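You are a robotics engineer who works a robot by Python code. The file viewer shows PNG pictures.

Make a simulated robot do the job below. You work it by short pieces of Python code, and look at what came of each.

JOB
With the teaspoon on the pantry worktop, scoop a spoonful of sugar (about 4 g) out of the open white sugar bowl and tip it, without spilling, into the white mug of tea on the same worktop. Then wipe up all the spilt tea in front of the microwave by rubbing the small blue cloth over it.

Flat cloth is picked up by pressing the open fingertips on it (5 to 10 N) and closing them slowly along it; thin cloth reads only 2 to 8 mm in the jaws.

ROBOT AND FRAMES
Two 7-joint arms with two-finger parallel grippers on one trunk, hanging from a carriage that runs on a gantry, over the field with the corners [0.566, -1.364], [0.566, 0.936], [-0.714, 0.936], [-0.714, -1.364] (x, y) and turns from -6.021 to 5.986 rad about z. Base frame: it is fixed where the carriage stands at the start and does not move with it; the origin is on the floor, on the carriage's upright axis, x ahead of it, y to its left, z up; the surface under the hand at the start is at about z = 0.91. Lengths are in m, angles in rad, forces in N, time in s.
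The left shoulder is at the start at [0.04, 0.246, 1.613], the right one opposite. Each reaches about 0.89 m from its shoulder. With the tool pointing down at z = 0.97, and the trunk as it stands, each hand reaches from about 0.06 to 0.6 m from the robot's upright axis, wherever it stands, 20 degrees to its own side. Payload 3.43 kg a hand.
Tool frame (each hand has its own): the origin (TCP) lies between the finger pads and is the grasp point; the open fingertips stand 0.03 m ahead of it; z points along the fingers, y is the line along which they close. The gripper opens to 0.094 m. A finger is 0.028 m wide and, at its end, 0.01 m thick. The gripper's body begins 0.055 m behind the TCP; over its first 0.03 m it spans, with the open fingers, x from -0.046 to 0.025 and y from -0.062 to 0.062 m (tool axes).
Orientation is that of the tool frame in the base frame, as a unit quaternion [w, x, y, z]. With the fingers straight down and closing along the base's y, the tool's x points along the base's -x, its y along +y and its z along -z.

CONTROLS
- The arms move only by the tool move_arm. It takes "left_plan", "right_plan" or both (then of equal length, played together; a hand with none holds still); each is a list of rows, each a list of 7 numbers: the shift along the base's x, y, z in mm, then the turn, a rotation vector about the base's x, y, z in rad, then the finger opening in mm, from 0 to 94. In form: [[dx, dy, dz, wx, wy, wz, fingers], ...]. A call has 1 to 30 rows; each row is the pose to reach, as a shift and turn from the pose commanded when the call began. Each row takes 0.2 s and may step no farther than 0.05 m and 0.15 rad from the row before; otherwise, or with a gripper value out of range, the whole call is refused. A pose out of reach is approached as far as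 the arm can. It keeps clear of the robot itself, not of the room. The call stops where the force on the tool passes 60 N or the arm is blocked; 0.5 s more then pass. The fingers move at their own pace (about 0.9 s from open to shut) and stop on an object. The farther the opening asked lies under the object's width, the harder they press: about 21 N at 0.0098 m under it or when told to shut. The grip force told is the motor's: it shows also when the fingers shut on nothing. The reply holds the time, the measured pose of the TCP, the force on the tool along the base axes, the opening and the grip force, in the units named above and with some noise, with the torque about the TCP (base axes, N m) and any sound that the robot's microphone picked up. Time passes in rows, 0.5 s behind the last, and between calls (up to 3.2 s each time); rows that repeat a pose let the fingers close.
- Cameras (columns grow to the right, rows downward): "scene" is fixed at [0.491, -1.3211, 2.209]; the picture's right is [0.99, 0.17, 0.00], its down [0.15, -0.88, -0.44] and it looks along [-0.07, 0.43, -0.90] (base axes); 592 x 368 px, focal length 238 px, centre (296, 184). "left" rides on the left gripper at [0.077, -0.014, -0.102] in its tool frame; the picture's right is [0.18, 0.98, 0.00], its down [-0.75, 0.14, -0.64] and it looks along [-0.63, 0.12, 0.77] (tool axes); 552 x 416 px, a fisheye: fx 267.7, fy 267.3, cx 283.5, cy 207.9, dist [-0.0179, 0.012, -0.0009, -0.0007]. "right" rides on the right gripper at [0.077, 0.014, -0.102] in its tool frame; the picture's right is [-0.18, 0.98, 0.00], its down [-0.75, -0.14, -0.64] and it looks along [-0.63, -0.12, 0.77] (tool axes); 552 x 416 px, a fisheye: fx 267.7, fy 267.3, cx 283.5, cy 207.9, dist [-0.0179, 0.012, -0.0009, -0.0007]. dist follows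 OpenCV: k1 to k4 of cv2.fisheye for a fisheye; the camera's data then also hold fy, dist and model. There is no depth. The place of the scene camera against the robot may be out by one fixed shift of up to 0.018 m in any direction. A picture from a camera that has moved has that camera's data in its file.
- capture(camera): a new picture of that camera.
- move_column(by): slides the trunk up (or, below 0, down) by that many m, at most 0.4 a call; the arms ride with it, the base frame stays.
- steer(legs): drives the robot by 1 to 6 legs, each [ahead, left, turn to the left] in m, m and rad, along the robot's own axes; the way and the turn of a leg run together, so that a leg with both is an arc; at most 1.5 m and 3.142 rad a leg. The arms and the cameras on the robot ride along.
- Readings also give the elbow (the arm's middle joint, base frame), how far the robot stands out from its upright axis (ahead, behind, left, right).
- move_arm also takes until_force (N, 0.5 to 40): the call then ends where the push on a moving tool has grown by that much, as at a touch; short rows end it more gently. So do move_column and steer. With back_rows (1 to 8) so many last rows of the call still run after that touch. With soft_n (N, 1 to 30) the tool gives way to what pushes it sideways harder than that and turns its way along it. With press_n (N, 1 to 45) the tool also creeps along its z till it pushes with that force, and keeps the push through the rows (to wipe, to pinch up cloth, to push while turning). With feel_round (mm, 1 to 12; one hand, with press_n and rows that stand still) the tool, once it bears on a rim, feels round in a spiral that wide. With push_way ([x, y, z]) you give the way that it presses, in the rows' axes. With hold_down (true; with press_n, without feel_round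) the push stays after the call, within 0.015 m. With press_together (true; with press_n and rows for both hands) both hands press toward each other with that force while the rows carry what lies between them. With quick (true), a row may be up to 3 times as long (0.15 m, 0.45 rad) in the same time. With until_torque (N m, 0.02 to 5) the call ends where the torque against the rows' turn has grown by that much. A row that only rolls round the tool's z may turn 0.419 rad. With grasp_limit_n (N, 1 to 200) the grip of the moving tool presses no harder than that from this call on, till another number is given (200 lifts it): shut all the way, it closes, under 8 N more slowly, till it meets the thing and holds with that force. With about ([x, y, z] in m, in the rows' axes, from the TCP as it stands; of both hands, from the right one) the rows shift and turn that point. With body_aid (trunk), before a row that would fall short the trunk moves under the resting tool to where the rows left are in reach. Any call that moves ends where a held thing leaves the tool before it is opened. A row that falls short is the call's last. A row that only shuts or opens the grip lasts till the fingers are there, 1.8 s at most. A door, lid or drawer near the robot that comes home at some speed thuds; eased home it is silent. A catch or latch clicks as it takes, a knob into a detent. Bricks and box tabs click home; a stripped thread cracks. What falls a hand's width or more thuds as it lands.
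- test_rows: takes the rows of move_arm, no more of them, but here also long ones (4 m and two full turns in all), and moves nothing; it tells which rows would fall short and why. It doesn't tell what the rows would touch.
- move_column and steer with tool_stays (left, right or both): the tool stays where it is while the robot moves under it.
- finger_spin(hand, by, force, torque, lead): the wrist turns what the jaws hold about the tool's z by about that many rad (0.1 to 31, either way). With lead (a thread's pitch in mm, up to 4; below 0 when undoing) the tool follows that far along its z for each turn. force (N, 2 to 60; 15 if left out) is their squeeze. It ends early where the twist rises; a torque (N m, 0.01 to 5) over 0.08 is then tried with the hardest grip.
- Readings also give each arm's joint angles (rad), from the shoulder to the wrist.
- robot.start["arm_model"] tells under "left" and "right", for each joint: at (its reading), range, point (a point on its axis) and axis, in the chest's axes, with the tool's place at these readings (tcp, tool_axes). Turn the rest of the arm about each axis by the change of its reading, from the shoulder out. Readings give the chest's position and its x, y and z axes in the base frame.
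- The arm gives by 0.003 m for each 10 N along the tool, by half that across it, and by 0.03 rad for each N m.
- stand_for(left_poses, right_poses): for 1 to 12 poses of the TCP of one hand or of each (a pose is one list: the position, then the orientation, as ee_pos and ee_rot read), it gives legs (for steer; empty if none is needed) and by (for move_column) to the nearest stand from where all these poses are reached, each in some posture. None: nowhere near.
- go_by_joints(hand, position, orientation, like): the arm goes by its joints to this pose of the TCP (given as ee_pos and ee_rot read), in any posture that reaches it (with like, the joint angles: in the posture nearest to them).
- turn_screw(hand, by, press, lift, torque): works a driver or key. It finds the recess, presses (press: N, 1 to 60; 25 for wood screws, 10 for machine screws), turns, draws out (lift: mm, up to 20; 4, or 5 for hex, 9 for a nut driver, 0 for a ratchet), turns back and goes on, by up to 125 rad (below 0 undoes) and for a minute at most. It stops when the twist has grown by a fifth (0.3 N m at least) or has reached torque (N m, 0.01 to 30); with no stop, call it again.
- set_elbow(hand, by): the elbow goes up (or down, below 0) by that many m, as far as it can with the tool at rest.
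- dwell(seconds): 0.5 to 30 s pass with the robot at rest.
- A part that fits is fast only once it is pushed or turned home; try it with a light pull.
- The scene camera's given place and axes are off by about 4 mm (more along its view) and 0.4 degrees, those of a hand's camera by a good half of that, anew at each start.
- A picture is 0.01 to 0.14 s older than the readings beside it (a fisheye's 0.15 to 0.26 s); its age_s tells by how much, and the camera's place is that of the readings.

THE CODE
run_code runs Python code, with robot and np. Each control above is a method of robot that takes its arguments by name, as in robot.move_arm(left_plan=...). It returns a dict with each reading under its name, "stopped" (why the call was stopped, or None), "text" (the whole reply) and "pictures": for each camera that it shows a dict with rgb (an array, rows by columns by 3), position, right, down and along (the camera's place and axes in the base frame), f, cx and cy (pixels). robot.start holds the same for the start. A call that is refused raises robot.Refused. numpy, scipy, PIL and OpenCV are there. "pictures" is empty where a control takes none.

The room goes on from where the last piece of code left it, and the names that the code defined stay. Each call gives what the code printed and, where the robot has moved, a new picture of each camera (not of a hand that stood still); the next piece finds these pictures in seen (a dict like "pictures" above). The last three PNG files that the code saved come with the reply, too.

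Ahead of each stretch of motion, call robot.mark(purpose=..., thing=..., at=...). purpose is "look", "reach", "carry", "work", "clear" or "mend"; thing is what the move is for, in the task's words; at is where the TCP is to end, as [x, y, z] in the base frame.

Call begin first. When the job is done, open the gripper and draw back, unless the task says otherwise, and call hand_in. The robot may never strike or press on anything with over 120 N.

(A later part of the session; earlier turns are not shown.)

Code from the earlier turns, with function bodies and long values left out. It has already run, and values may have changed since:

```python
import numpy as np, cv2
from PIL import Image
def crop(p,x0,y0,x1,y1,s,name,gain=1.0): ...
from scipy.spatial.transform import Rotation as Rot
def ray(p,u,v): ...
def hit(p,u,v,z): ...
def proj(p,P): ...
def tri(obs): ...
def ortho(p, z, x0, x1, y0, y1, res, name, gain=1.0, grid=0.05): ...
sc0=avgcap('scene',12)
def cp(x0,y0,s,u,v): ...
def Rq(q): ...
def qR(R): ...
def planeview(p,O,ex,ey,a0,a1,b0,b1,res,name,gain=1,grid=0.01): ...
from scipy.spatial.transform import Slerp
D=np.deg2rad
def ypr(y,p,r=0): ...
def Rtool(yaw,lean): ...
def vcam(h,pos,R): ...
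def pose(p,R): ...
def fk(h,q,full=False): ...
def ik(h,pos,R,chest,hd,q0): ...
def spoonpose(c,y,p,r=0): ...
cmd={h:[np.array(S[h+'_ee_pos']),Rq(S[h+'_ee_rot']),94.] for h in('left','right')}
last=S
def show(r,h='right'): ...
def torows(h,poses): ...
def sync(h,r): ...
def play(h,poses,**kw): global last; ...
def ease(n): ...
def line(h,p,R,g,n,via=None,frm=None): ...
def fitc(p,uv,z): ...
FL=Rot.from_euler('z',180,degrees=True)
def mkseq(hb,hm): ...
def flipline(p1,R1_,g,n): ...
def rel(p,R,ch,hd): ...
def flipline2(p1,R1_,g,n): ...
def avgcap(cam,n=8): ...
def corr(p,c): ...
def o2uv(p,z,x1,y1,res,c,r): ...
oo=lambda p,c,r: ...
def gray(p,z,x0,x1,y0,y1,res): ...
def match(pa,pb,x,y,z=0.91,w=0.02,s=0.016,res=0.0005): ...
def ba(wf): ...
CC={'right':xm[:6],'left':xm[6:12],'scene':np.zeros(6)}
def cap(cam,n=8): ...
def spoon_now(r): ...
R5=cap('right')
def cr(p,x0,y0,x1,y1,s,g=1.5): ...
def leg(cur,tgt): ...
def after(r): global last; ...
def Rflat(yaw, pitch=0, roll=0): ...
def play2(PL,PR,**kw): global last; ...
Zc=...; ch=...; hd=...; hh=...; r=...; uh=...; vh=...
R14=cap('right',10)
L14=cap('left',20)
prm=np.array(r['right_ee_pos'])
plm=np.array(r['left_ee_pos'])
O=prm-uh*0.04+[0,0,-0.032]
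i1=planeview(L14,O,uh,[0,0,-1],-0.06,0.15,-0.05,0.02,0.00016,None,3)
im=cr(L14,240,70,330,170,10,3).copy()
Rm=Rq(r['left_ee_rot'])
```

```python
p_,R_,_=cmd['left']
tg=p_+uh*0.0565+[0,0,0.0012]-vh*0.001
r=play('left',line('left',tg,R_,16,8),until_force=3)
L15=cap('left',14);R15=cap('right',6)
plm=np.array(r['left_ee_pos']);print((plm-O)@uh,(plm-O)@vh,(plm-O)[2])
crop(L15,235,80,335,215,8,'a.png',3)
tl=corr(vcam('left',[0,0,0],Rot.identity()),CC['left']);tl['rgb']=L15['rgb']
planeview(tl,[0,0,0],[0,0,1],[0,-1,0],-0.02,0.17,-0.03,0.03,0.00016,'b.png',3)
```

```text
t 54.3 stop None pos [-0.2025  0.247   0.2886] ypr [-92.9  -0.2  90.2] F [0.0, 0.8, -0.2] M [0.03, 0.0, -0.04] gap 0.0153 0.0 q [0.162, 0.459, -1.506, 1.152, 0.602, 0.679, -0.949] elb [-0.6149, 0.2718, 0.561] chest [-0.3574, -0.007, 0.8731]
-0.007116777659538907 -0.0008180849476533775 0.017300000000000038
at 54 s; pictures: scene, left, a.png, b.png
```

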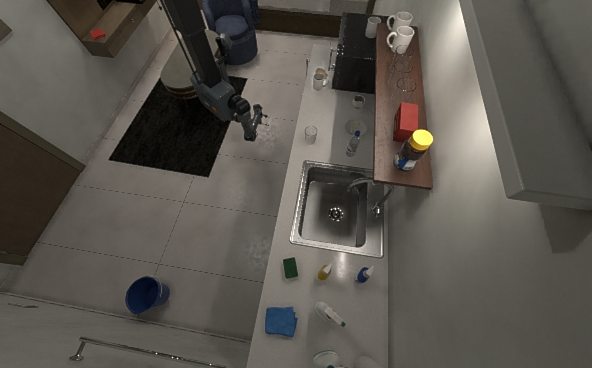

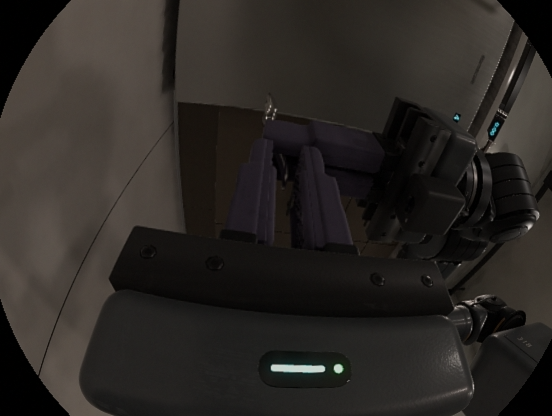

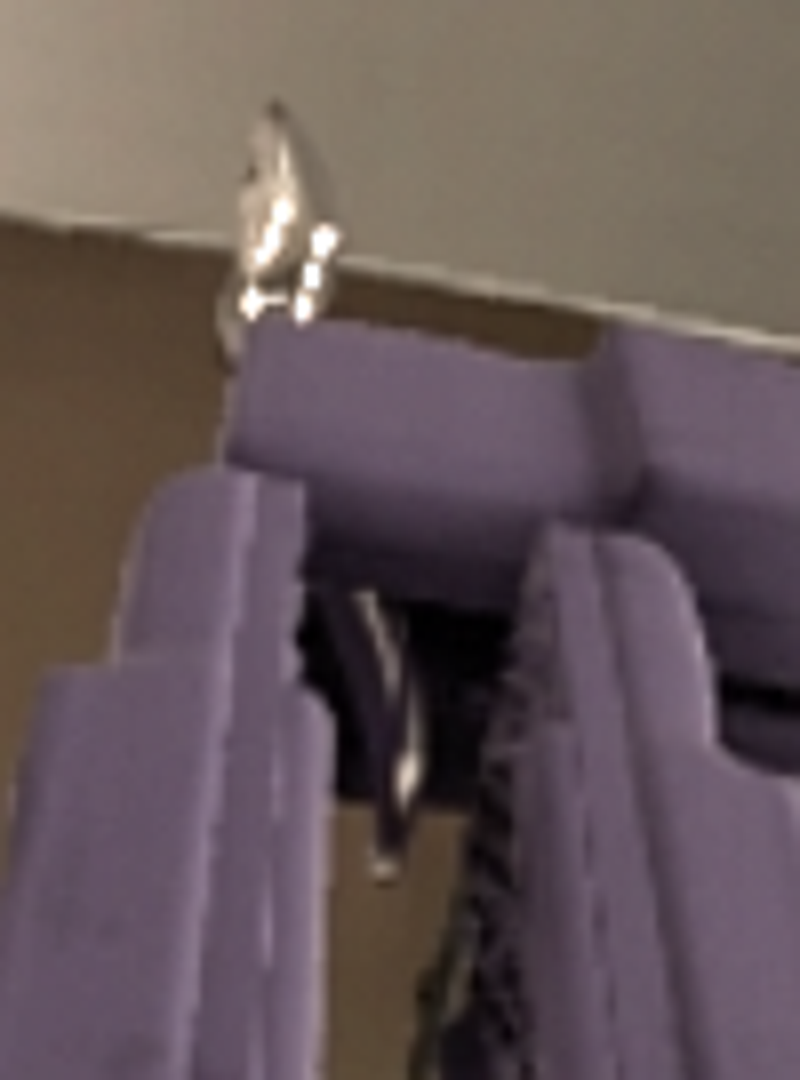

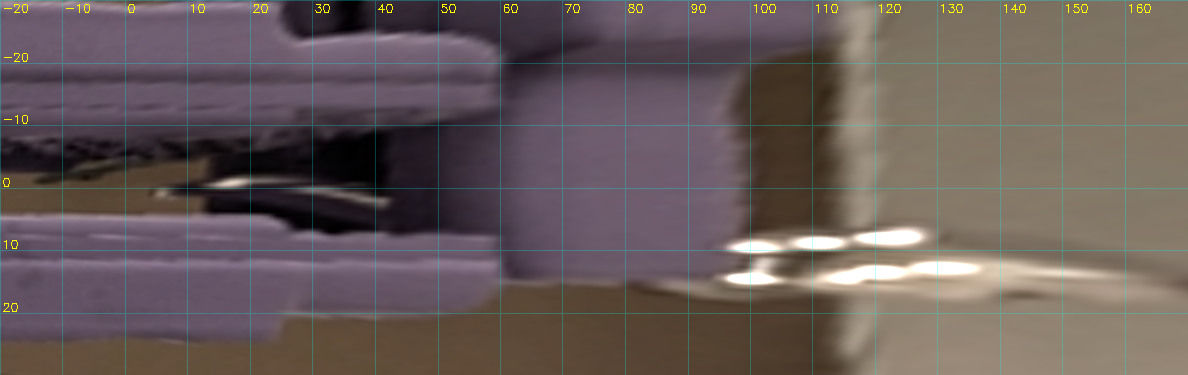

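```python
p_,R_,_=cmd['left']
r=play('left',[(p_,R_,0)])
L16=cap('left',10);R16=cap('right',6);ims=[cr(L16,235,80,335,215,6,3)]
if r['left_finger_gap']>0.0008:
    p_,R_,_=cmd['right']
    r=play('right',[(p_,R_,30)]);show(r,'left')
    L17=cap('left',10);ims.append(cr(L17,235,80,335,215,6,3));R17=cap('right',8);crop(R17,160,0,420,280,3.5,'b.png',2)
Image.fromarray(np.hstack(ims)).save('a.png')
```

```text
t 55.1 stop None pos [-0.2026  0.2469  0.2884] ypr [-93.   -0.1  90.1] F [0.9, -0.5, -0.3] M [0.01, 0.02, 0.01] gap 0.0022 21.1 q [0.162, 0.461, -1.506, 1.152, 0.602, 0.679, -0.949] elb [-0.6149, 0.2718, 0.561] chest [-0.3572, -0.0071, 0.8731]
t 56.1 stop None pos [-0.1553  0.245   0.3033] ypr [177.4  -0.2   0.1] F [-0.1, 0.3, -0.3] M [0.0, -0.01, -0.01] gap 0.0303 0.0 q [-0.08, 0.054, -0.567, 1.648, -0.393, -1.55, -1.14] elb [-0.1262, -0.1081, 0.5318] chest [-0.3572, -0.0071, 0.8731]
t 56.1 stop None pos [-0.2024  0.247   0.2886] ypr [-92.9  -0.2  90.2] F [0.9, -0.3, 0.4] M [0.01, -0.01, 0.0] gap 0.0021 21.1 q [0.162, 0.461, -1.506, 1.152, 0.602, 0.679, -0.949] elb [-0.6149, 0.2718, 0.561] chest [-0.3572, -0.0071, 0.8731]
at 56 s; pictures: scene, right, left, b.png, a.png
```

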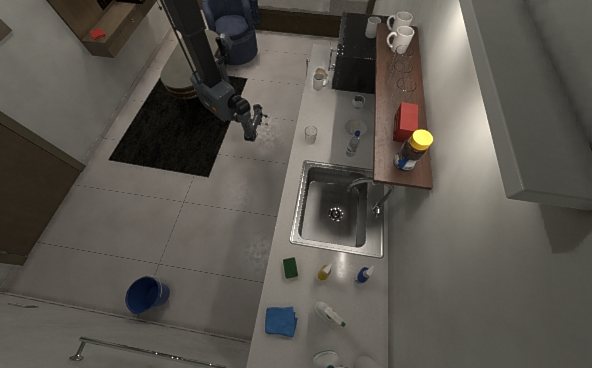

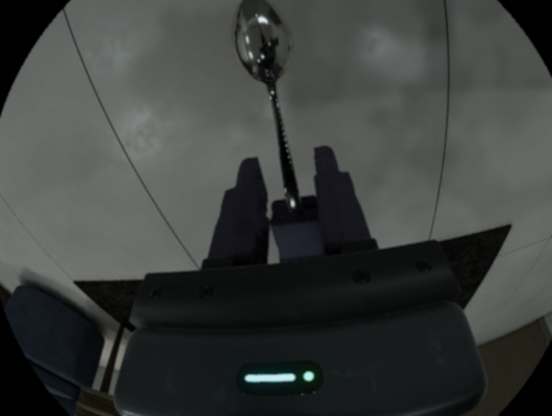

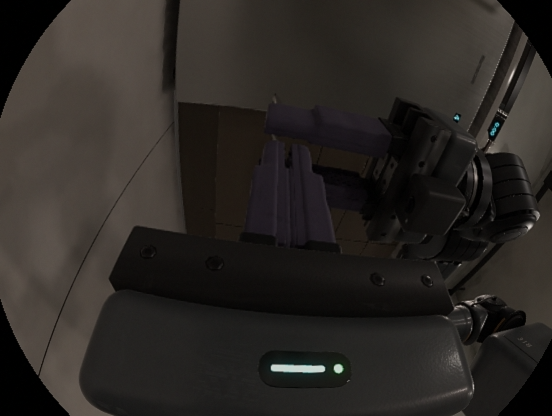

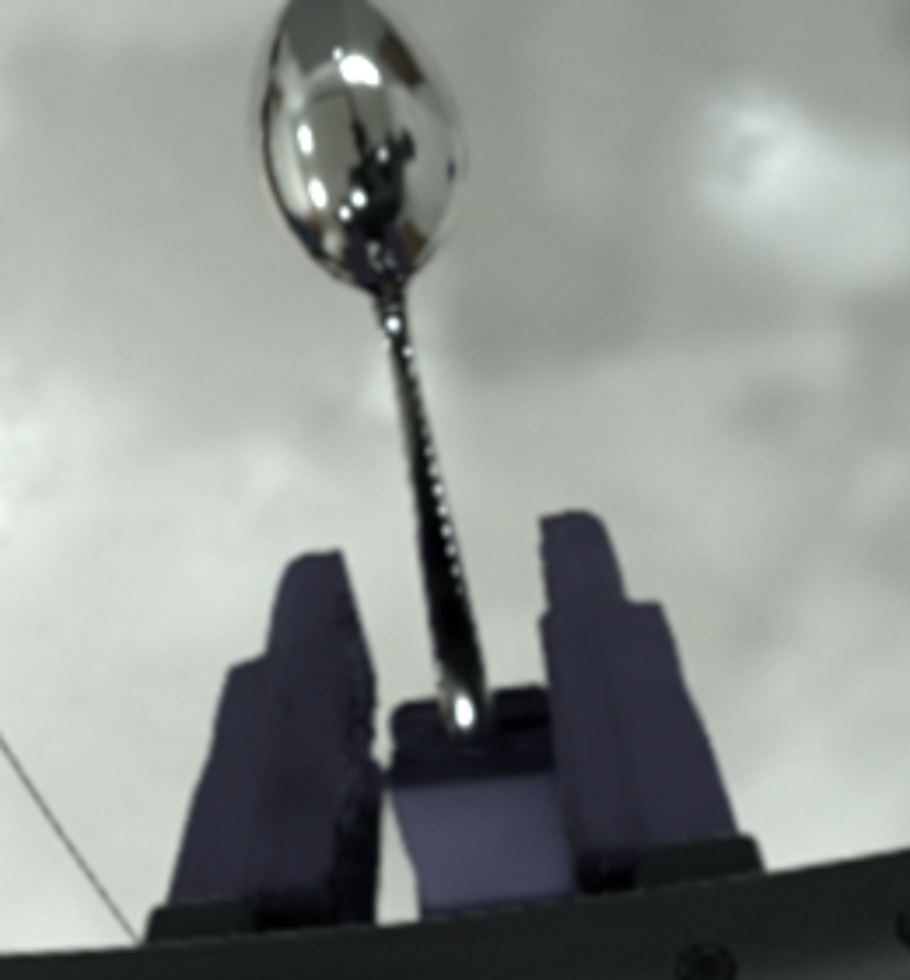

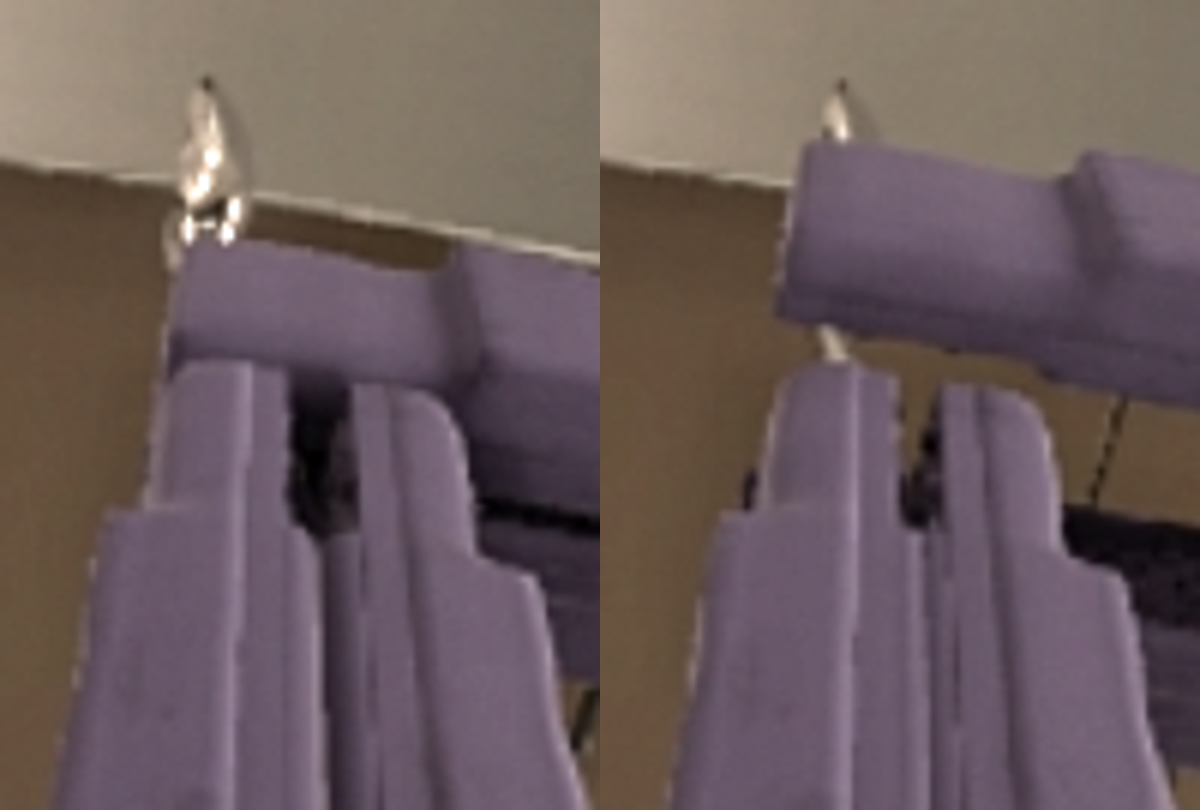

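```python
cs=np.array([0.0,-0.011,0.122])   # centre of the spoon bowl's rim in the left tool frame (first guess)
def lp(c,y,p,rl=0):
    R=Rflat(y,p,rl);return np.array(c,float)-R.apply(cs),R,0
ST=np.array([0.18,-0.30,0.45]);ZT=1.573
ch=np.array(r['chest position']);hdn=r['robot x, y, heading'][2]
Zd=ypr(np.rad2deg(hdn-ST[2]),0)
def here(p,R,g): return Zd.apply(np.array(p)-[ST[0],ST[1],ZT])+ch,Zd*R,g
def trap(n):
    w=np.ones(n);w[[0,-1]]=0.35;w[[1,-2]]=0.7;return np.clip(np.cumsum(w)/w.sum(),0,1)
pL,RL,_=here(*lp([0.58,-0.01,1.10],5,0));yawL=5+np.rad2deg(hdn-ST[2])
pR,RR,_=here([0.56,-0.26,1.13],Rtool(80,58)*FL,94)
p0=cmd['left'][0]
PL=[tuple(cmd['left'])]*4+[(p0+(pL-p0)*s,Rflat(hh+(yawL-hh)*s,0,180*(1-s)),0) for s in trap(25)]
pr0,Rr0,_=cmd['right'];up=pr0+[0,0,0.05]+uh*0.004
sl=Slerp([0,1],Rot.concatenate([Rr0,RR]))
PR=[(pr0+(up-pr0)*s,Rr0,32) for s in(0.12,0.38,0.7,1.0)]
via=up+[0,0,0.06]-vh*0.16
PR+=[((1-s)**2*up+2*s*(1-s)*via+s*s*pR,sl(s),32+62*s) for s in trap(25)]
print(pL,pR)
print('gap',[round(float(np.linalg.norm(a[0]+a[1].apply(cs)-b[0]-b[1].apply([0,0,0.03]))),3) for a,b in zip(PL,PR)])
print(robot.test_rows(right_plan=torows('right',PR),left_plan=torows('left',PL))['text'])
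later=[lp([0.715,0,1.03],5,10),lp([0.705,0,0.985],5,50),lp([0.705,0,0.94],5,60),lp([0.725,0,0.945],5,25),lp([0.72,0,1.03],5,0),lp([0.5,0.04,1.04],15,0),lp([0.405,0.145,1.02],25,0),lp([0.405,0.145,1.01],25,10,60),lp([0.405,0.145,1.0],25,20,130)]
TL=PL[3::5]+[here(*a) for a in later];TR=PR[3::5]+[here([0.72,-0.14,1.10],Rtool(80,58)*FL,94)]*len(later)
print(robot.test_rows(right_plan=torows('right',TR),left_plan=torows('left',TL))['text'])
```

```text
[-0.2651  0.3764  0.3891] [-0.0537  0.225   0.4301]
gap [0.075, 0.076, 0.079, 0.085, 0.084, 0.085, 0.088, 0.094, 0.101, 0.11, 0.119, 0.128, 0.137, 0.145, 0.154, 0.162, 0.169, 0.176, 0.182, 0.188, 0.194, 0.199, 0.204, 0.209, 0.213, 0.217, 0.222, 0.224, 0.226]
every row is in reach
left hand would fall short: row 7, 8, 11, 12, 13, 14 (row 7: joint 3, 7 at its end (1 is at the shoulder); short by 0.004 m and 0.297 rad; another posture of the arm reaches the last pose; with body_aid the robot looks for a place from which the rows are in reach)
at 56 s; pictures: scene
```

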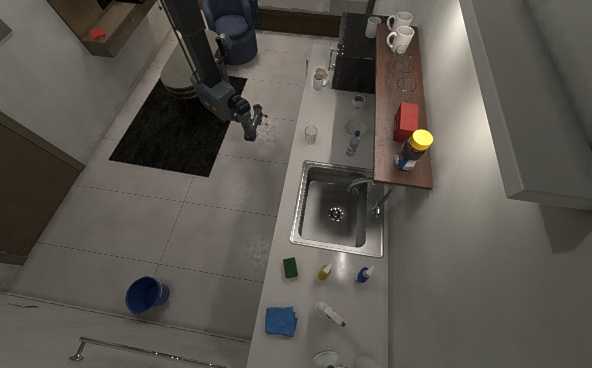

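```python
for q3 in(0,-0.4):
    q=np.array([0,0.1,q3,1.8,0,-0.3,1.6])
    for a in [lp([0.58,-0.01,1.10],5,0)]+later:
        q0=q.copy();q0[2]=q3;q0[1]=0.15
        q,er,PP=ik('left',a[0],a[1],np.array([ST[0],ST[1],ZT]),ST[2],q0);print(q.round(2),round(er,4),PP[3].round(2),PP[4].round(2))
    print()
```

```text
[-0.54  0.15 -0.24  1.69 -0.09  0.43  1.54] 0.0 [-0.04 -0.08  1.27] [ 0.2  -0.04  1.12]
[-0.18 -0.02 -0.22  1.36 -0.14  0.19  1.46] 0.0 [ 0.09 -0.08  1.23] [ 0.33 -0.03  1.1 ]
[-0.03 -0.06 -0.28  1.62 -0.   -0.91  1.46] 0.0001 [ 0.14 -0.08  1.23] [ 0.42 -0.03  1.21]
[ 0.1  -0.09 -0.29  1.43  0.03 -1.03  1.46] 0.0 [ 0.18 -0.07  1.24] [ 0.46 -0.03  1.21]
[-0.08 -0.06 -0.2   1.24 -0.12 -0.05  1.44] 0.0001 [ 0.12 -0.08  1.23] [ 0.37 -0.03  1.1 ]
[-0.07 -0.04 -0.18  1.08 -0.21  0.53  1.4 ] 0.0 [ 0.12 -0.08  1.23] [ 0.34 -0.03  1.06]
[-0.62  0.01 -0.02  1.51 -0.22  0.67  1.43] 0.0 [-0.05 -0.13  1.28] [ 0.14 -0.05  1.08]
[-0.66  0.03  0.16  1.43 -0.17  0.8   1.57] 0.0 [-0.06 -0.13  1.29] [ 0.07 -0.01  1.07]
[-0.77  0.23 -0.06  1.65  0.19  0.51  0.77] 0.0 [-0.11 -0.08  1.31] [ 0.07 -0.01  1.11]
[-0.82  0.43 -0.2   1.85  0.36  0.17 -0.34] 0.0001 [-0.14 -0.03  1.34] [ 0.08 -0.    1.15]

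[-0.51  0.25 -0.37  1.69  0.09  0.43  1.64] 0.0 [-0.04 -0.05  1.27] [ 0.2  -0.05  1.12]
[-0.14  0.1  -0.39  1.36  0.04  0.2   1.62] 0.0 [ 0.08 -0.05  1.23] [ 0.33 -0.03  1.1 ]
[ 0.01  0.05 -0.38  1.62 -0.05 -0.91  1.66] 0.0001 [ 0.14 -0.04  1.23] [ 0.42 -0.02  1.21]
[ 0.14  0.01 -0.38  1.43 -0.08 -1.03  1.69] 0.0 [ 0.18 -0.04  1.24] [ 0.46 -0.01  1.21]
[-0.03  0.09 -0.45  1.25  0.05 -0.05  1.66] 0.0001 [ 0.12 -0.04  1.23] [ 0.37 -0.03  1.1 ]
[-0.04  0.06 -0.43  1.09  0.08  0.54  1.65] 0.0 [ 0.12 -0.05  1.23] [ 0.34 -0.04  1.06]
[-0.59  0.2  -0.3   1.51  0.22  0.67  1.7 ] 0.0 [-0.06 -0.08  1.28] [ 0.14 -0.06  1.08]
[-0.66  0.2  -0.12  1.42  0.28  0.79  1.86] 0.0 [-0.08 -0.08  1.29] [ 0.08 -0.02  1.06]
[-0.71  0.45 -0.36  1.62  0.59  0.44  1.  ] 0.0 [-0.11 -0.01  1.32] [ 0.07 -0.02  1.1 ]
[-0.72  0.65 -0.48  1.83  0.67  0.1  -0.18] 0.0001 [-0.12  0.04  1.35] [ 0.08 -0.    1.15]
at 56 s; pictures: none, as the robot has not moved
```

```python
qa=np.array(r['left_joint angles']);qb=np.array([-0.54,0.15,-0.24,1.69,-0.09,0.43,1.54])
for s in np.linspace(0,1,7):
    T,M=fk('left',qa+(qb-qa)*s);tip=ch+Zc.apply(T+M@[0,0,0.145]);print(tip.round(3),round(np.linalg.norm(tip-pR),3))
PR=[(pr0+(up-pr0)*s,Rr0,32) for s in(0.15,0.5,1.0)]+[((1-s)**2*up+2*s*(1-s)*via+s*s*pR,sl(s),32+62*s) for s in trap(18)]
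t=robot.test_rows(right_plan=torows('right',PR))['text'];print(t)
if 'every row' in t:
    r=play('right',PR)
    L18=cap('left',10)
    r=after(robot.go_by_joints(hand='left',position=pL.tolist(),orientation=[float(a) for a in qR(RL)],like=qb.tolist()));show(r,'left')
    L19=cap('left',14);R19=cap('right',10)
    Image.fromarray(np.hstack([cr(L18,245,80,325,170,8,2.5),cr(L19,245,80,325,170,8,2.5)])).save('a.png')
```

```text
[-0.06   0.241  0.288] 0.143
[-0.029  0.254  0.32 ] 0.117
[-0.014  0.281  0.348] 0.107
[-0.018  0.322  0.37 ] 0.12
[-0.041  0.369  0.383] 0.152
[-0.085  0.417  0.387] 0.199
[-0.148  0.459  0.385] 0.256
every row is in reach
t 60.9 stop None pos [-0.0503  0.2229  0.4311] ypr [-68.4  57.9   0.3] F [0.0, -0.8, -0.3] M [0.0, -0.01, -0.02] gap 0.0938 0.1 q [1.112, 1.021, -2.272, 2.066, 0.435, -0.218, -2.224] elb [0.1951, -0.1158, 0.769] chest [-0.3573, -0.007, 0.8732]
Traceback (most recent call last):
  File "code35", line 10, in <module>
    r=after(robot.go_by_joints(hand='left',position=pL.tolist(),orientation=[float(a) for a in qR(RL)],like=qb.tolist()));show(r,'left')
            ~~~~~~~~~~~~~~~~~~^^^^^^^^^^^^^^^^^^^^^^^^^^^^^^^^^^^^^^^^^^^^^^^^^^^^^^^^^^^^^^^^^^^^^^^^^^^^^^^^^^^^^^^^^^
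Refused: it found no way there; nothing moved
at 61 s; pictures: scene, right
```

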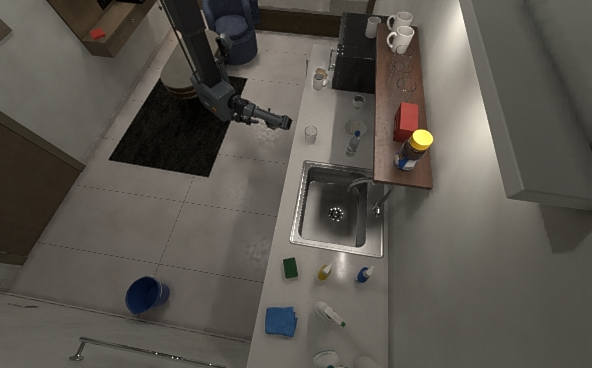

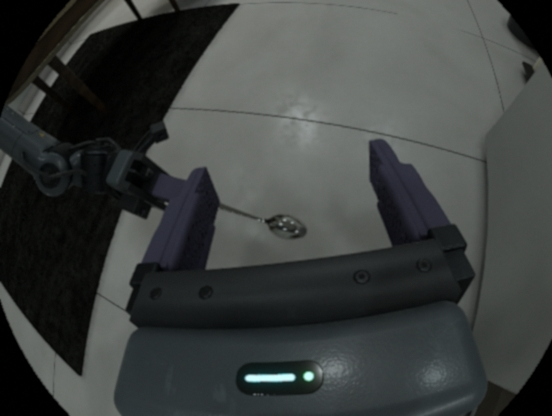

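```python
R18=cap('right',10);l18=(np.array(r['left_ee_pos']),Rq(r['left_ee_rot']))
PL=PL[4:]
t=robot.test_rows(left_plan=torows('left',PL))['text'];print(t)
if 'every row' in t:
    r=play('left',PL)
    r=after(robot.set_elbow(hand='left',by=-0.2));show(r,'left')
    L19=cap('left',14);R19=cap('right',10);l19=(np.array(r['left_ee_pos']),Rq(r['left_ee_rot']))
    Image.fromarray(np.hstack([cr(L18,245,80,325,170,8,2.5),cr(L19,245,80,325,170,8,2.5)])).save('a.png')
```

```text
every row is in reach
t 66.4 stop None pos [-0.2622  0.376   0.3901] ypr [126.7   0.  -89.9] F [-0.8, 0.8, 0.2] M [0.01, 0.01, -0.04] gap 0.0021 21.1 q [-0.456, 0.349, -0.511, 1.691, 0.276, 0.412, 1.738] elb [-0.6883, 0.1154, 0.5694] chest [-0.3574, -0.0069, 0.8732]
t 66.8 stop None pos [-0.0503  0.2227  0.4309] ypr [-68.7  57.9   0.2] F [-0.1, -0.5, 0.5] M [-0.01, 0.04, 0.02] gap 0.0938 0.0 q [1.112, 1.021, -2.272, 2.066, 0.436, -0.22, -2.224] elb [0.1966, -0.1159, 0.7667] chest [-0.3572, -0.0071, 0.8733]
left [-0.2622, 0.3759, 0.3899] [-0.6883, 0.1154, 0.5694] base [-0.3553, -0.005, 0.998] out [0.426, 0.158, 0.425, 0.604] trunk [-0.027, 0.754]
t 66.8 stop None pos [-0.2622  0.3759  0.3899] ypr [126.7   0.  -89.9] F [0.4, 0.4, 0.6] M [0.0, 0.06, 0.03] gap 0.0021 21.0 q [-0.454, 0.349, -0.51, 1.691, 0.276, 0.414, 1.738] elb [-0.6883, 0.1154, 0.5694] chest [-0.3572, -0.0071, 0.8733]
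at 67 s; pictures: scene, left, a.png
```

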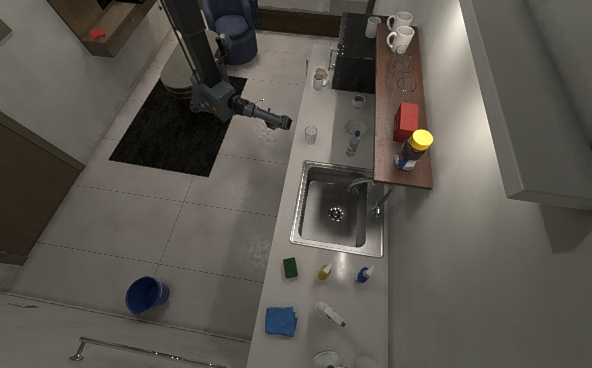

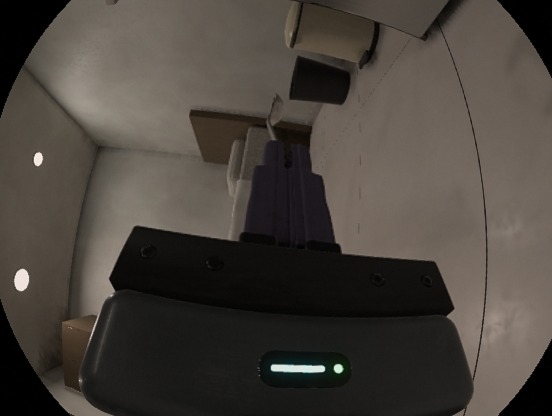

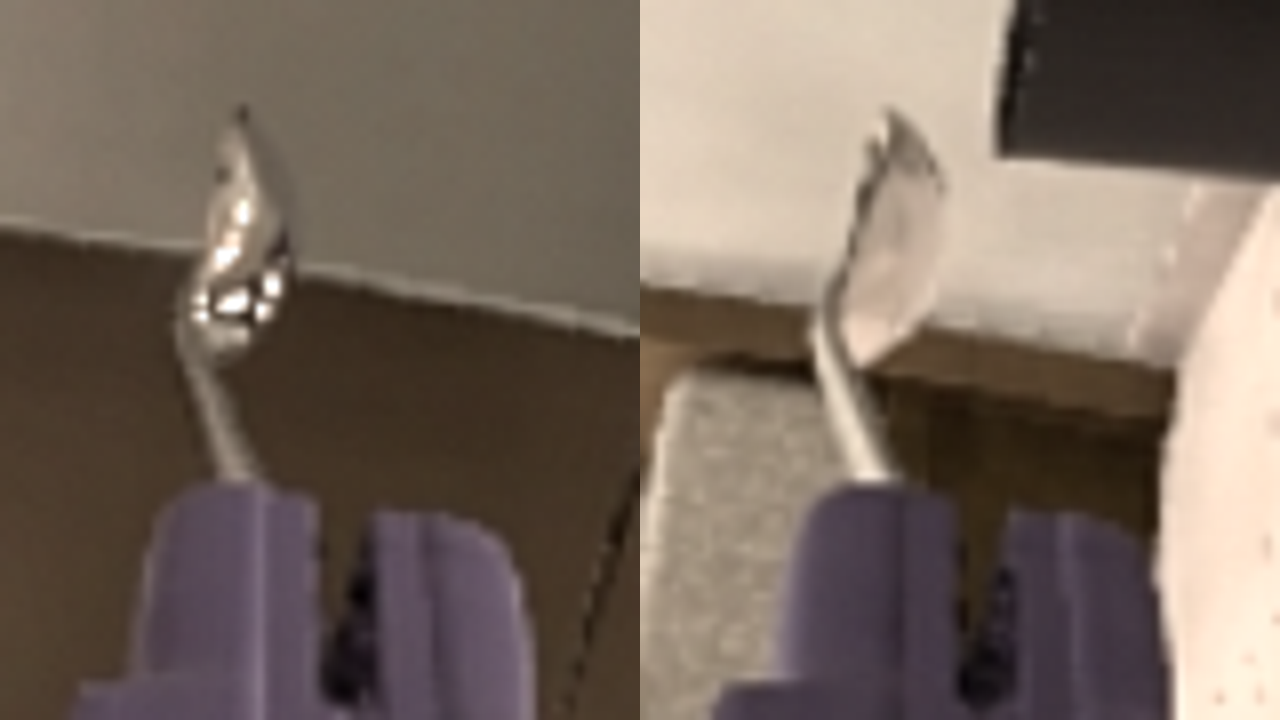

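```python
tl['rgb']=L19['rgb']
i1=planeview(tl,[0,0,0],[0,0,1],[0,1,0],0.02,0.17,-0.03,0.01,0.00013,None,2.5)
M=l18[1].as_matrix()
i2=planeview(R18,l18[0]-M[:,1]*0.013,M[:,2],M[:,0],0.02,0.17,-0.025,0.025,0.00013,None,2.0)
i3=planeview(R17,l18[0]-M[:,1]*0.013,M[:,2],M[:,0],0.02,0.17,-0.025,0.025,0.00013,None,2.0)
Image.fromarray(np.vstack([i1,i2,i3])).save('a.png')
crop(R19,0,0,552,416,2,'b.png',1.6)
q=np.array(r['right_joint angles'])
for pos,yaw,lean in(([0.56,-0.26,1.13],80,58),([0.72,-0.14,1.10],80,58),([0.70,-0.15,1.10],65,55)):
    for q7 in(-2.2,-2.9):
        q0=q.copy();q0[6]=q7
        if q7<-2.5:q0[:3]=[0.3,0.5,-1.0]
        qq,er,PP=ik('right',pos,Rtool(yaw,lean)*FL,np.array([ST[0],ST[1],ZT]),ST[2],q0);print(pos,qq.round(2),round(er,4),PP[3].round(2),PP[4].round(2),PP[5].round(2))
print('bottle top',tri([(sc0,*cp(300,55,11,632,858)),(R5,543,262)]),hit(sc0,*cp(300,55,11,632,858),1.10),hit(sc0,*cp(300,55,11,632,858),1.12))
```

```text
[0.56, -0.26, 1.13] [ 1.11  1.02 -2.28  2.07  0.44 -0.22 -2.22] 0.0 [ 0.6  -0.68  1.47] [ 0.53 -0.49  1.26] [ 0.53 -0.42  1.23]
[0.56, -0.26, 1.13] [ 0.18  1.07 -1.1   2.07 -0.04 -0.18 -2.46] 0.0 [ 0.49 -0.74  1.39] [ 0.53 -0.49  1.26] [ 0.53 -0.42  1.23]
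[0.72, -0.14, 1.1] [ 1.16  0.65 -2.09  1.46  0.22 -0.   -1.85] 0.0 [ 0.63 -0.56  1.45] [ 0.68 -0.36  1.24] [ 0.69 -0.3   1.2 ]
[0.72, -0.14, 1.1] [ 0.54  0.64 -1.03  1.45 -0.38 -0.04 -2.42] 0.0001 [ 0.55 -0.6   1.33] [ 0.68 -0.37  1.24] [ 0.69 -0.3   1.2 ]
[0.7, -0.15, 1.1] [ 1.11  0.69 -2.03  1.63  0.22 -0.37 -1.8 ] 0.0 [ 0.63 -0.57  1.44] [ 0.63 -0.36  1.25] [ 0.63 -0.29  1.21]
[0.7, -0.15, 1.1] [ 0.36  0.63 -0.93  1.63 -0.22 -0.37 -2.4 ] 0.0001 [ 0.51 -0.61  1.31] [ 0.62 -0.36  1.23] [ 0.63 -0.29  1.21]
bottle top (array([ 0.5732, -0.254 ,  1.0681]), [array([-19.2, -17.5]), array([ -69.5, -347.7])]) [ 0.693  -0.3968  1.1   ] [ 0.6894 -0.4134  1.12  ]
at 67 s; pictures: a.png, b.png
```

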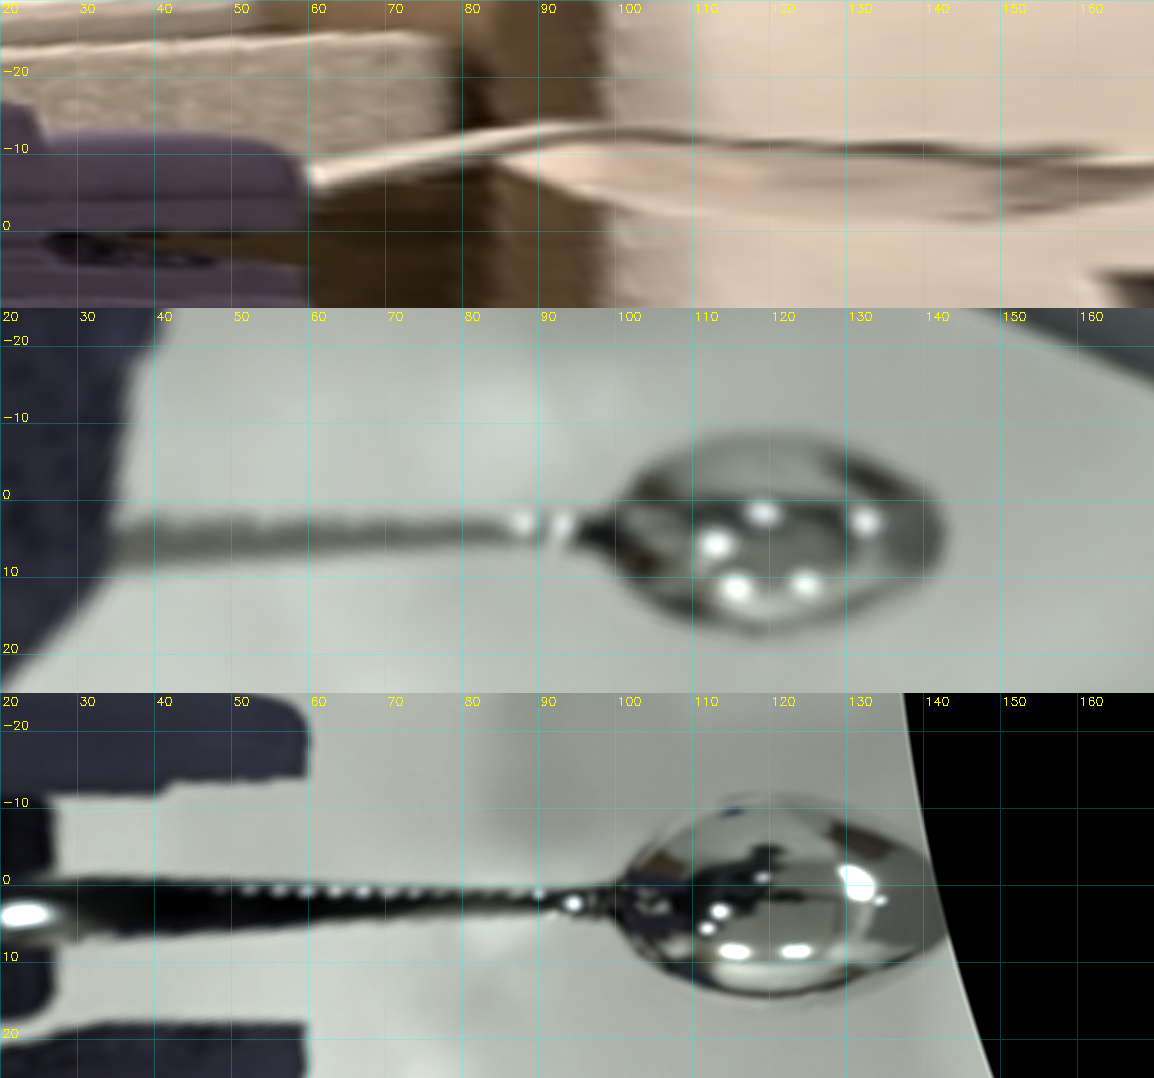

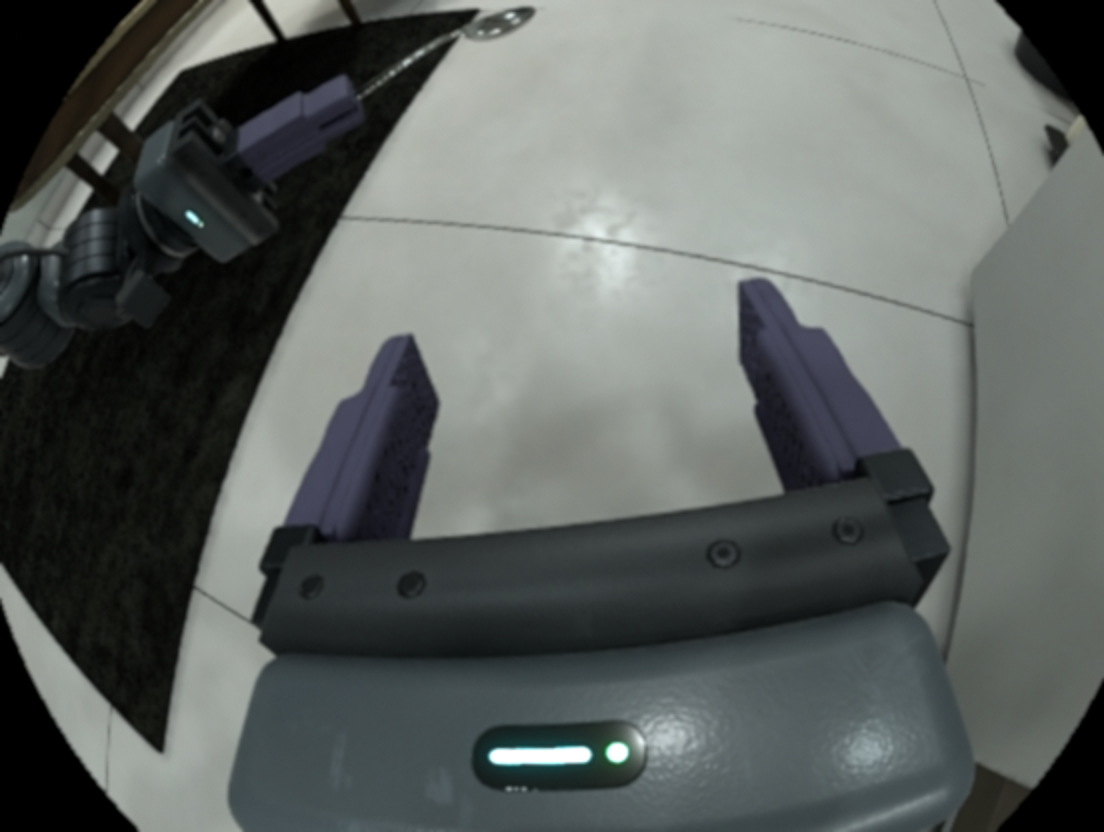

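```python
cs=np.array([0.001,-0.0112,0.121])
ST=np.array([0.14,-0.30,0.40])
robot.mark(purpose='mend',thing='teaspoon back up to the worktop',at=[0.43,-0.04,1.09])
r=after(robot.move_column(by=0.4))
if not r['stopped']: r=after(robot.move_column(by=0.30))
cur=np.array(r['robot x, y, heading']);lg=leg(cur,ST);print(lg)
def along_leg(cur,lg,s,P):
    th=lg[2]*s;V=np.array([[np.sin(th),-(1-np.cos(th))],[1-np.cos(th),np.sin(th)]])/lg[2] if abs(lg[2])>1e-5 else np.eye(2)*s
    R2=lambda a:np.array([[np.cos(a),-np.sin(a)],[np.sin(a),np.cos(a)]])
    return np.r_[cur[:2]+R2(cur[2])@V@lg[:2]+R2(th)@(np.array(P[:2])-cur[:2]),P[2]]
tip=cmd['left'][0]+cmd['left'][1].apply([0,0,0.143]);body=cmd['left'][0]+cmd['left'][1].apply([-0.046,0.065,-0.06])
for s in np.linspace(0,1,9):print(along_leg(cur,lg,s,tip).round(2),along_leg(cur,lg,s,body).round(2),along_leg(cur,lg,s,cmd['right'][0]).round(2),along_leg(cur,lg,s,r['right_elbow']).round(2))
```

```text
t 72.1 stop None pos [-0.0505  0.2239  0.8294] ypr [-68.7  57.9   0.2] F [-1.0, -0.5, -0.3] M [-0.04, 0.0, -0.01] gap 0.0938 0.1 q [1.11, 1.018, -2.276, 2.063, 0.438, -0.218, -2.224] elb [0.1927, -0.1163, 1.1658] chest [-0.3568, -0.0076, 1.2732]
left [-0.2629, 0.3767, 0.7882] [-0.6889, 0.1177, 0.9715] base [-0.3553, -0.005, 0.998] out [0.426, 0.158, 0.425, 0.604] trunk [-0.427, 0.354]
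t 76.3 stop None pos [-0.0498  0.2249  1.1295] ypr [-68.7  57.9   0.2] F [-0.2, 0.8, 0.8] M [-0.01, -0.02, -0.03] gap 0.0938 0.0 q [1.105, 1.018, -2.271, 2.061, 0.438, -0.218, -2.224] elb [0.1946, -0.1178, 1.4666] chest [-0.3556, -0.0067, 1.574]
left [-0.2633, 0.3766, 1.0892] [-0.689, 0.1169, 1.2692] base [-0.3553, -0.005, 0.998] out [0.426, 0.158, 0.425, 0.604] trunk [-0.727, 0.054]
[0.19217743576512367, -0.5527192854478108, -0.598]
[-0.15  0.46  1.09] [-0.34  0.38  1.02] [-0.05  0.22  1.13] [ 0.19 -0.12  1.47]
[-0.04  0.43  1.09] [-0.24  0.36  1.02] [0.04 0.18 1.13] [ 0.26 -0.18  1.47]
[0.06 0.38 1.09] [-0.14  0.33  1.02] [0.12 0.13 1.13] [ 0.31 -0.24  1.47]
[0.16 0.33 1.09] [-0.05  0.29  1.02] [0.2  0.08 1.13] [ 0.36 -0.31  1.47]
[0.25 0.27 1.09] [0.04 0.25 1.02] [0.27 0.01 1.13] [ 0.41 -0.38  1.47]
[0.34 0.2  1.09] [0.13 0.2  1.02] [ 0.34 -0.05  1.13] [ 0.45 -0.46  1.47]
[0.42 0.13 1.09] [0.21 0.14 1.02] [ 0.41 -0.12  1.13] [ 0.48 -0.54  1.47]
[0.5  0.05 1.09] [0.29 0.08 1.02] [ 0.47 -0.2   1.13] [ 0.51 -0.62  1.47]
[ 0.57 -0.03  1.09] [0.37 0.01 1.02] [ 0.52 -0.28  1.13] [ 0.53 -0.7   1.47]
at 76 s; pictures: scene, right, left
```

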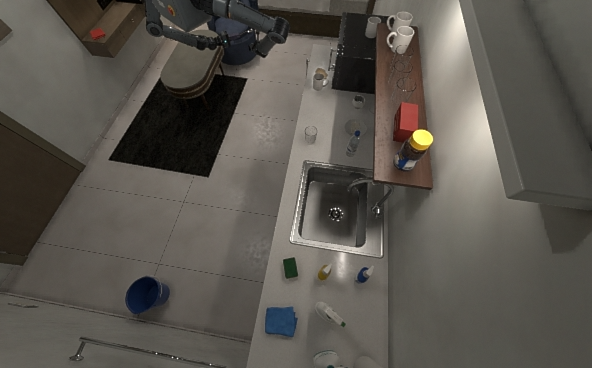

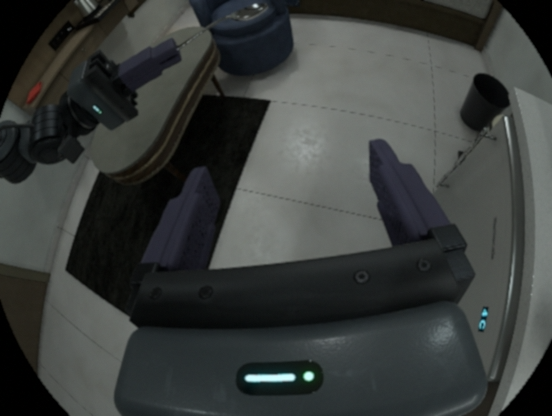

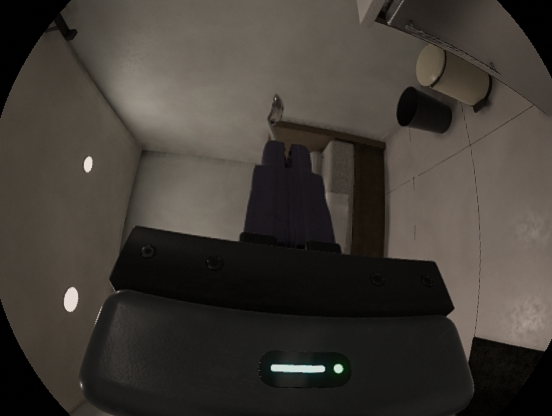

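```python
robot.mark(purpose='carry',thing='teaspoon to the sugar bowl',at=lp([0.665,-0.003,1.03],5,35)[0].tolist())
r=after(robot.steer(legs=[lg]))
if not r['stopped']:
    a=lp([0.665,-0.003,1.03],5,35)
    PL=line('left',a[0],a[1],0,9);PR=line('right',[0.72,-0.145,1.10],Rtool(80,58)*FL,94,9)
    t=robot.test_rows(right_plan=torows('right',PR),left_plan=torows('left',PL))['text'];print(t)
    if 'every row' in t: r=play2(PL,PR)
R20=cap('right',16);L20=cap('left',12)
def around(p,P,w,s,g):
    u,v=proj(p,P);x0,y0=int(u)-w,int(v)-w;print('crop',x0,y0,s);return cr(p,x0,y0,x0+2*w,y0+2*w,s,g)
Image.fromarray(around(R20,[0.718,0.002,0.965],55,9,2.0)).save('a.png')
Image.fromarray(around(L20,[0.718,0.002,0.965],55,9,2.0)).save('b.png')
```

```text
t 79.7 stop None pos [ 0.5211 -0.2784  1.1309] ypr [-102.2   57.8    0.2] F [-0.2, 0.5, 0.3] M [0.0, -0.03, 0.01] gap 0.0938 0.1 q [1.107, 1.019, -2.271, 2.061, 0.436, -0.218, -2.224] elb [0.5366, -0.6965, 1.4667] chest [0.1371, -0.3027, 1.5739]
left [0.4275, -0.0348, 1.0886] [-0.0694, -0.0102, 1.269] base [0.1392, -0.3025, 0.411] out [0.426, 0.158, 0.426, 0.603] trunk [-0.727, 0.054]
every row is in reach
t 82.0 stop None pos [ 0.5583 -0.0122  1.09  ] ypr [ 95.   -0.  -55.1] F [0.8, 0.3, -1.1] M [0.0, 0.01, -0.03] gap 0.0021 20.9 q [-0.096, 0.246, -0.489, 1.742, 0.075, -0.604, 1.778] elb [0.0438, 0.0005, 1.241] chest [0.1374, -0.3032, 1.5737]
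t 82.0 stop None pos [ 0.7194 -0.1449  1.0995] ypr [-100.4   58.1   -0.2] F [-0.4, -0.8, -0.4] M [0.02, 0.03, 0.0] gap 0.0938 0.2 q [1.141, 0.578, -2.007, 1.278, 0.143, 0.136, -1.85] elb [0.5788, -0.5559, 1.4363] chest [0.1374, -0.3032, 1.5737]
crop 216 75 9
crop 237 34 9
at 82 s; pictures: scene, right, left, a.png, b.png
```

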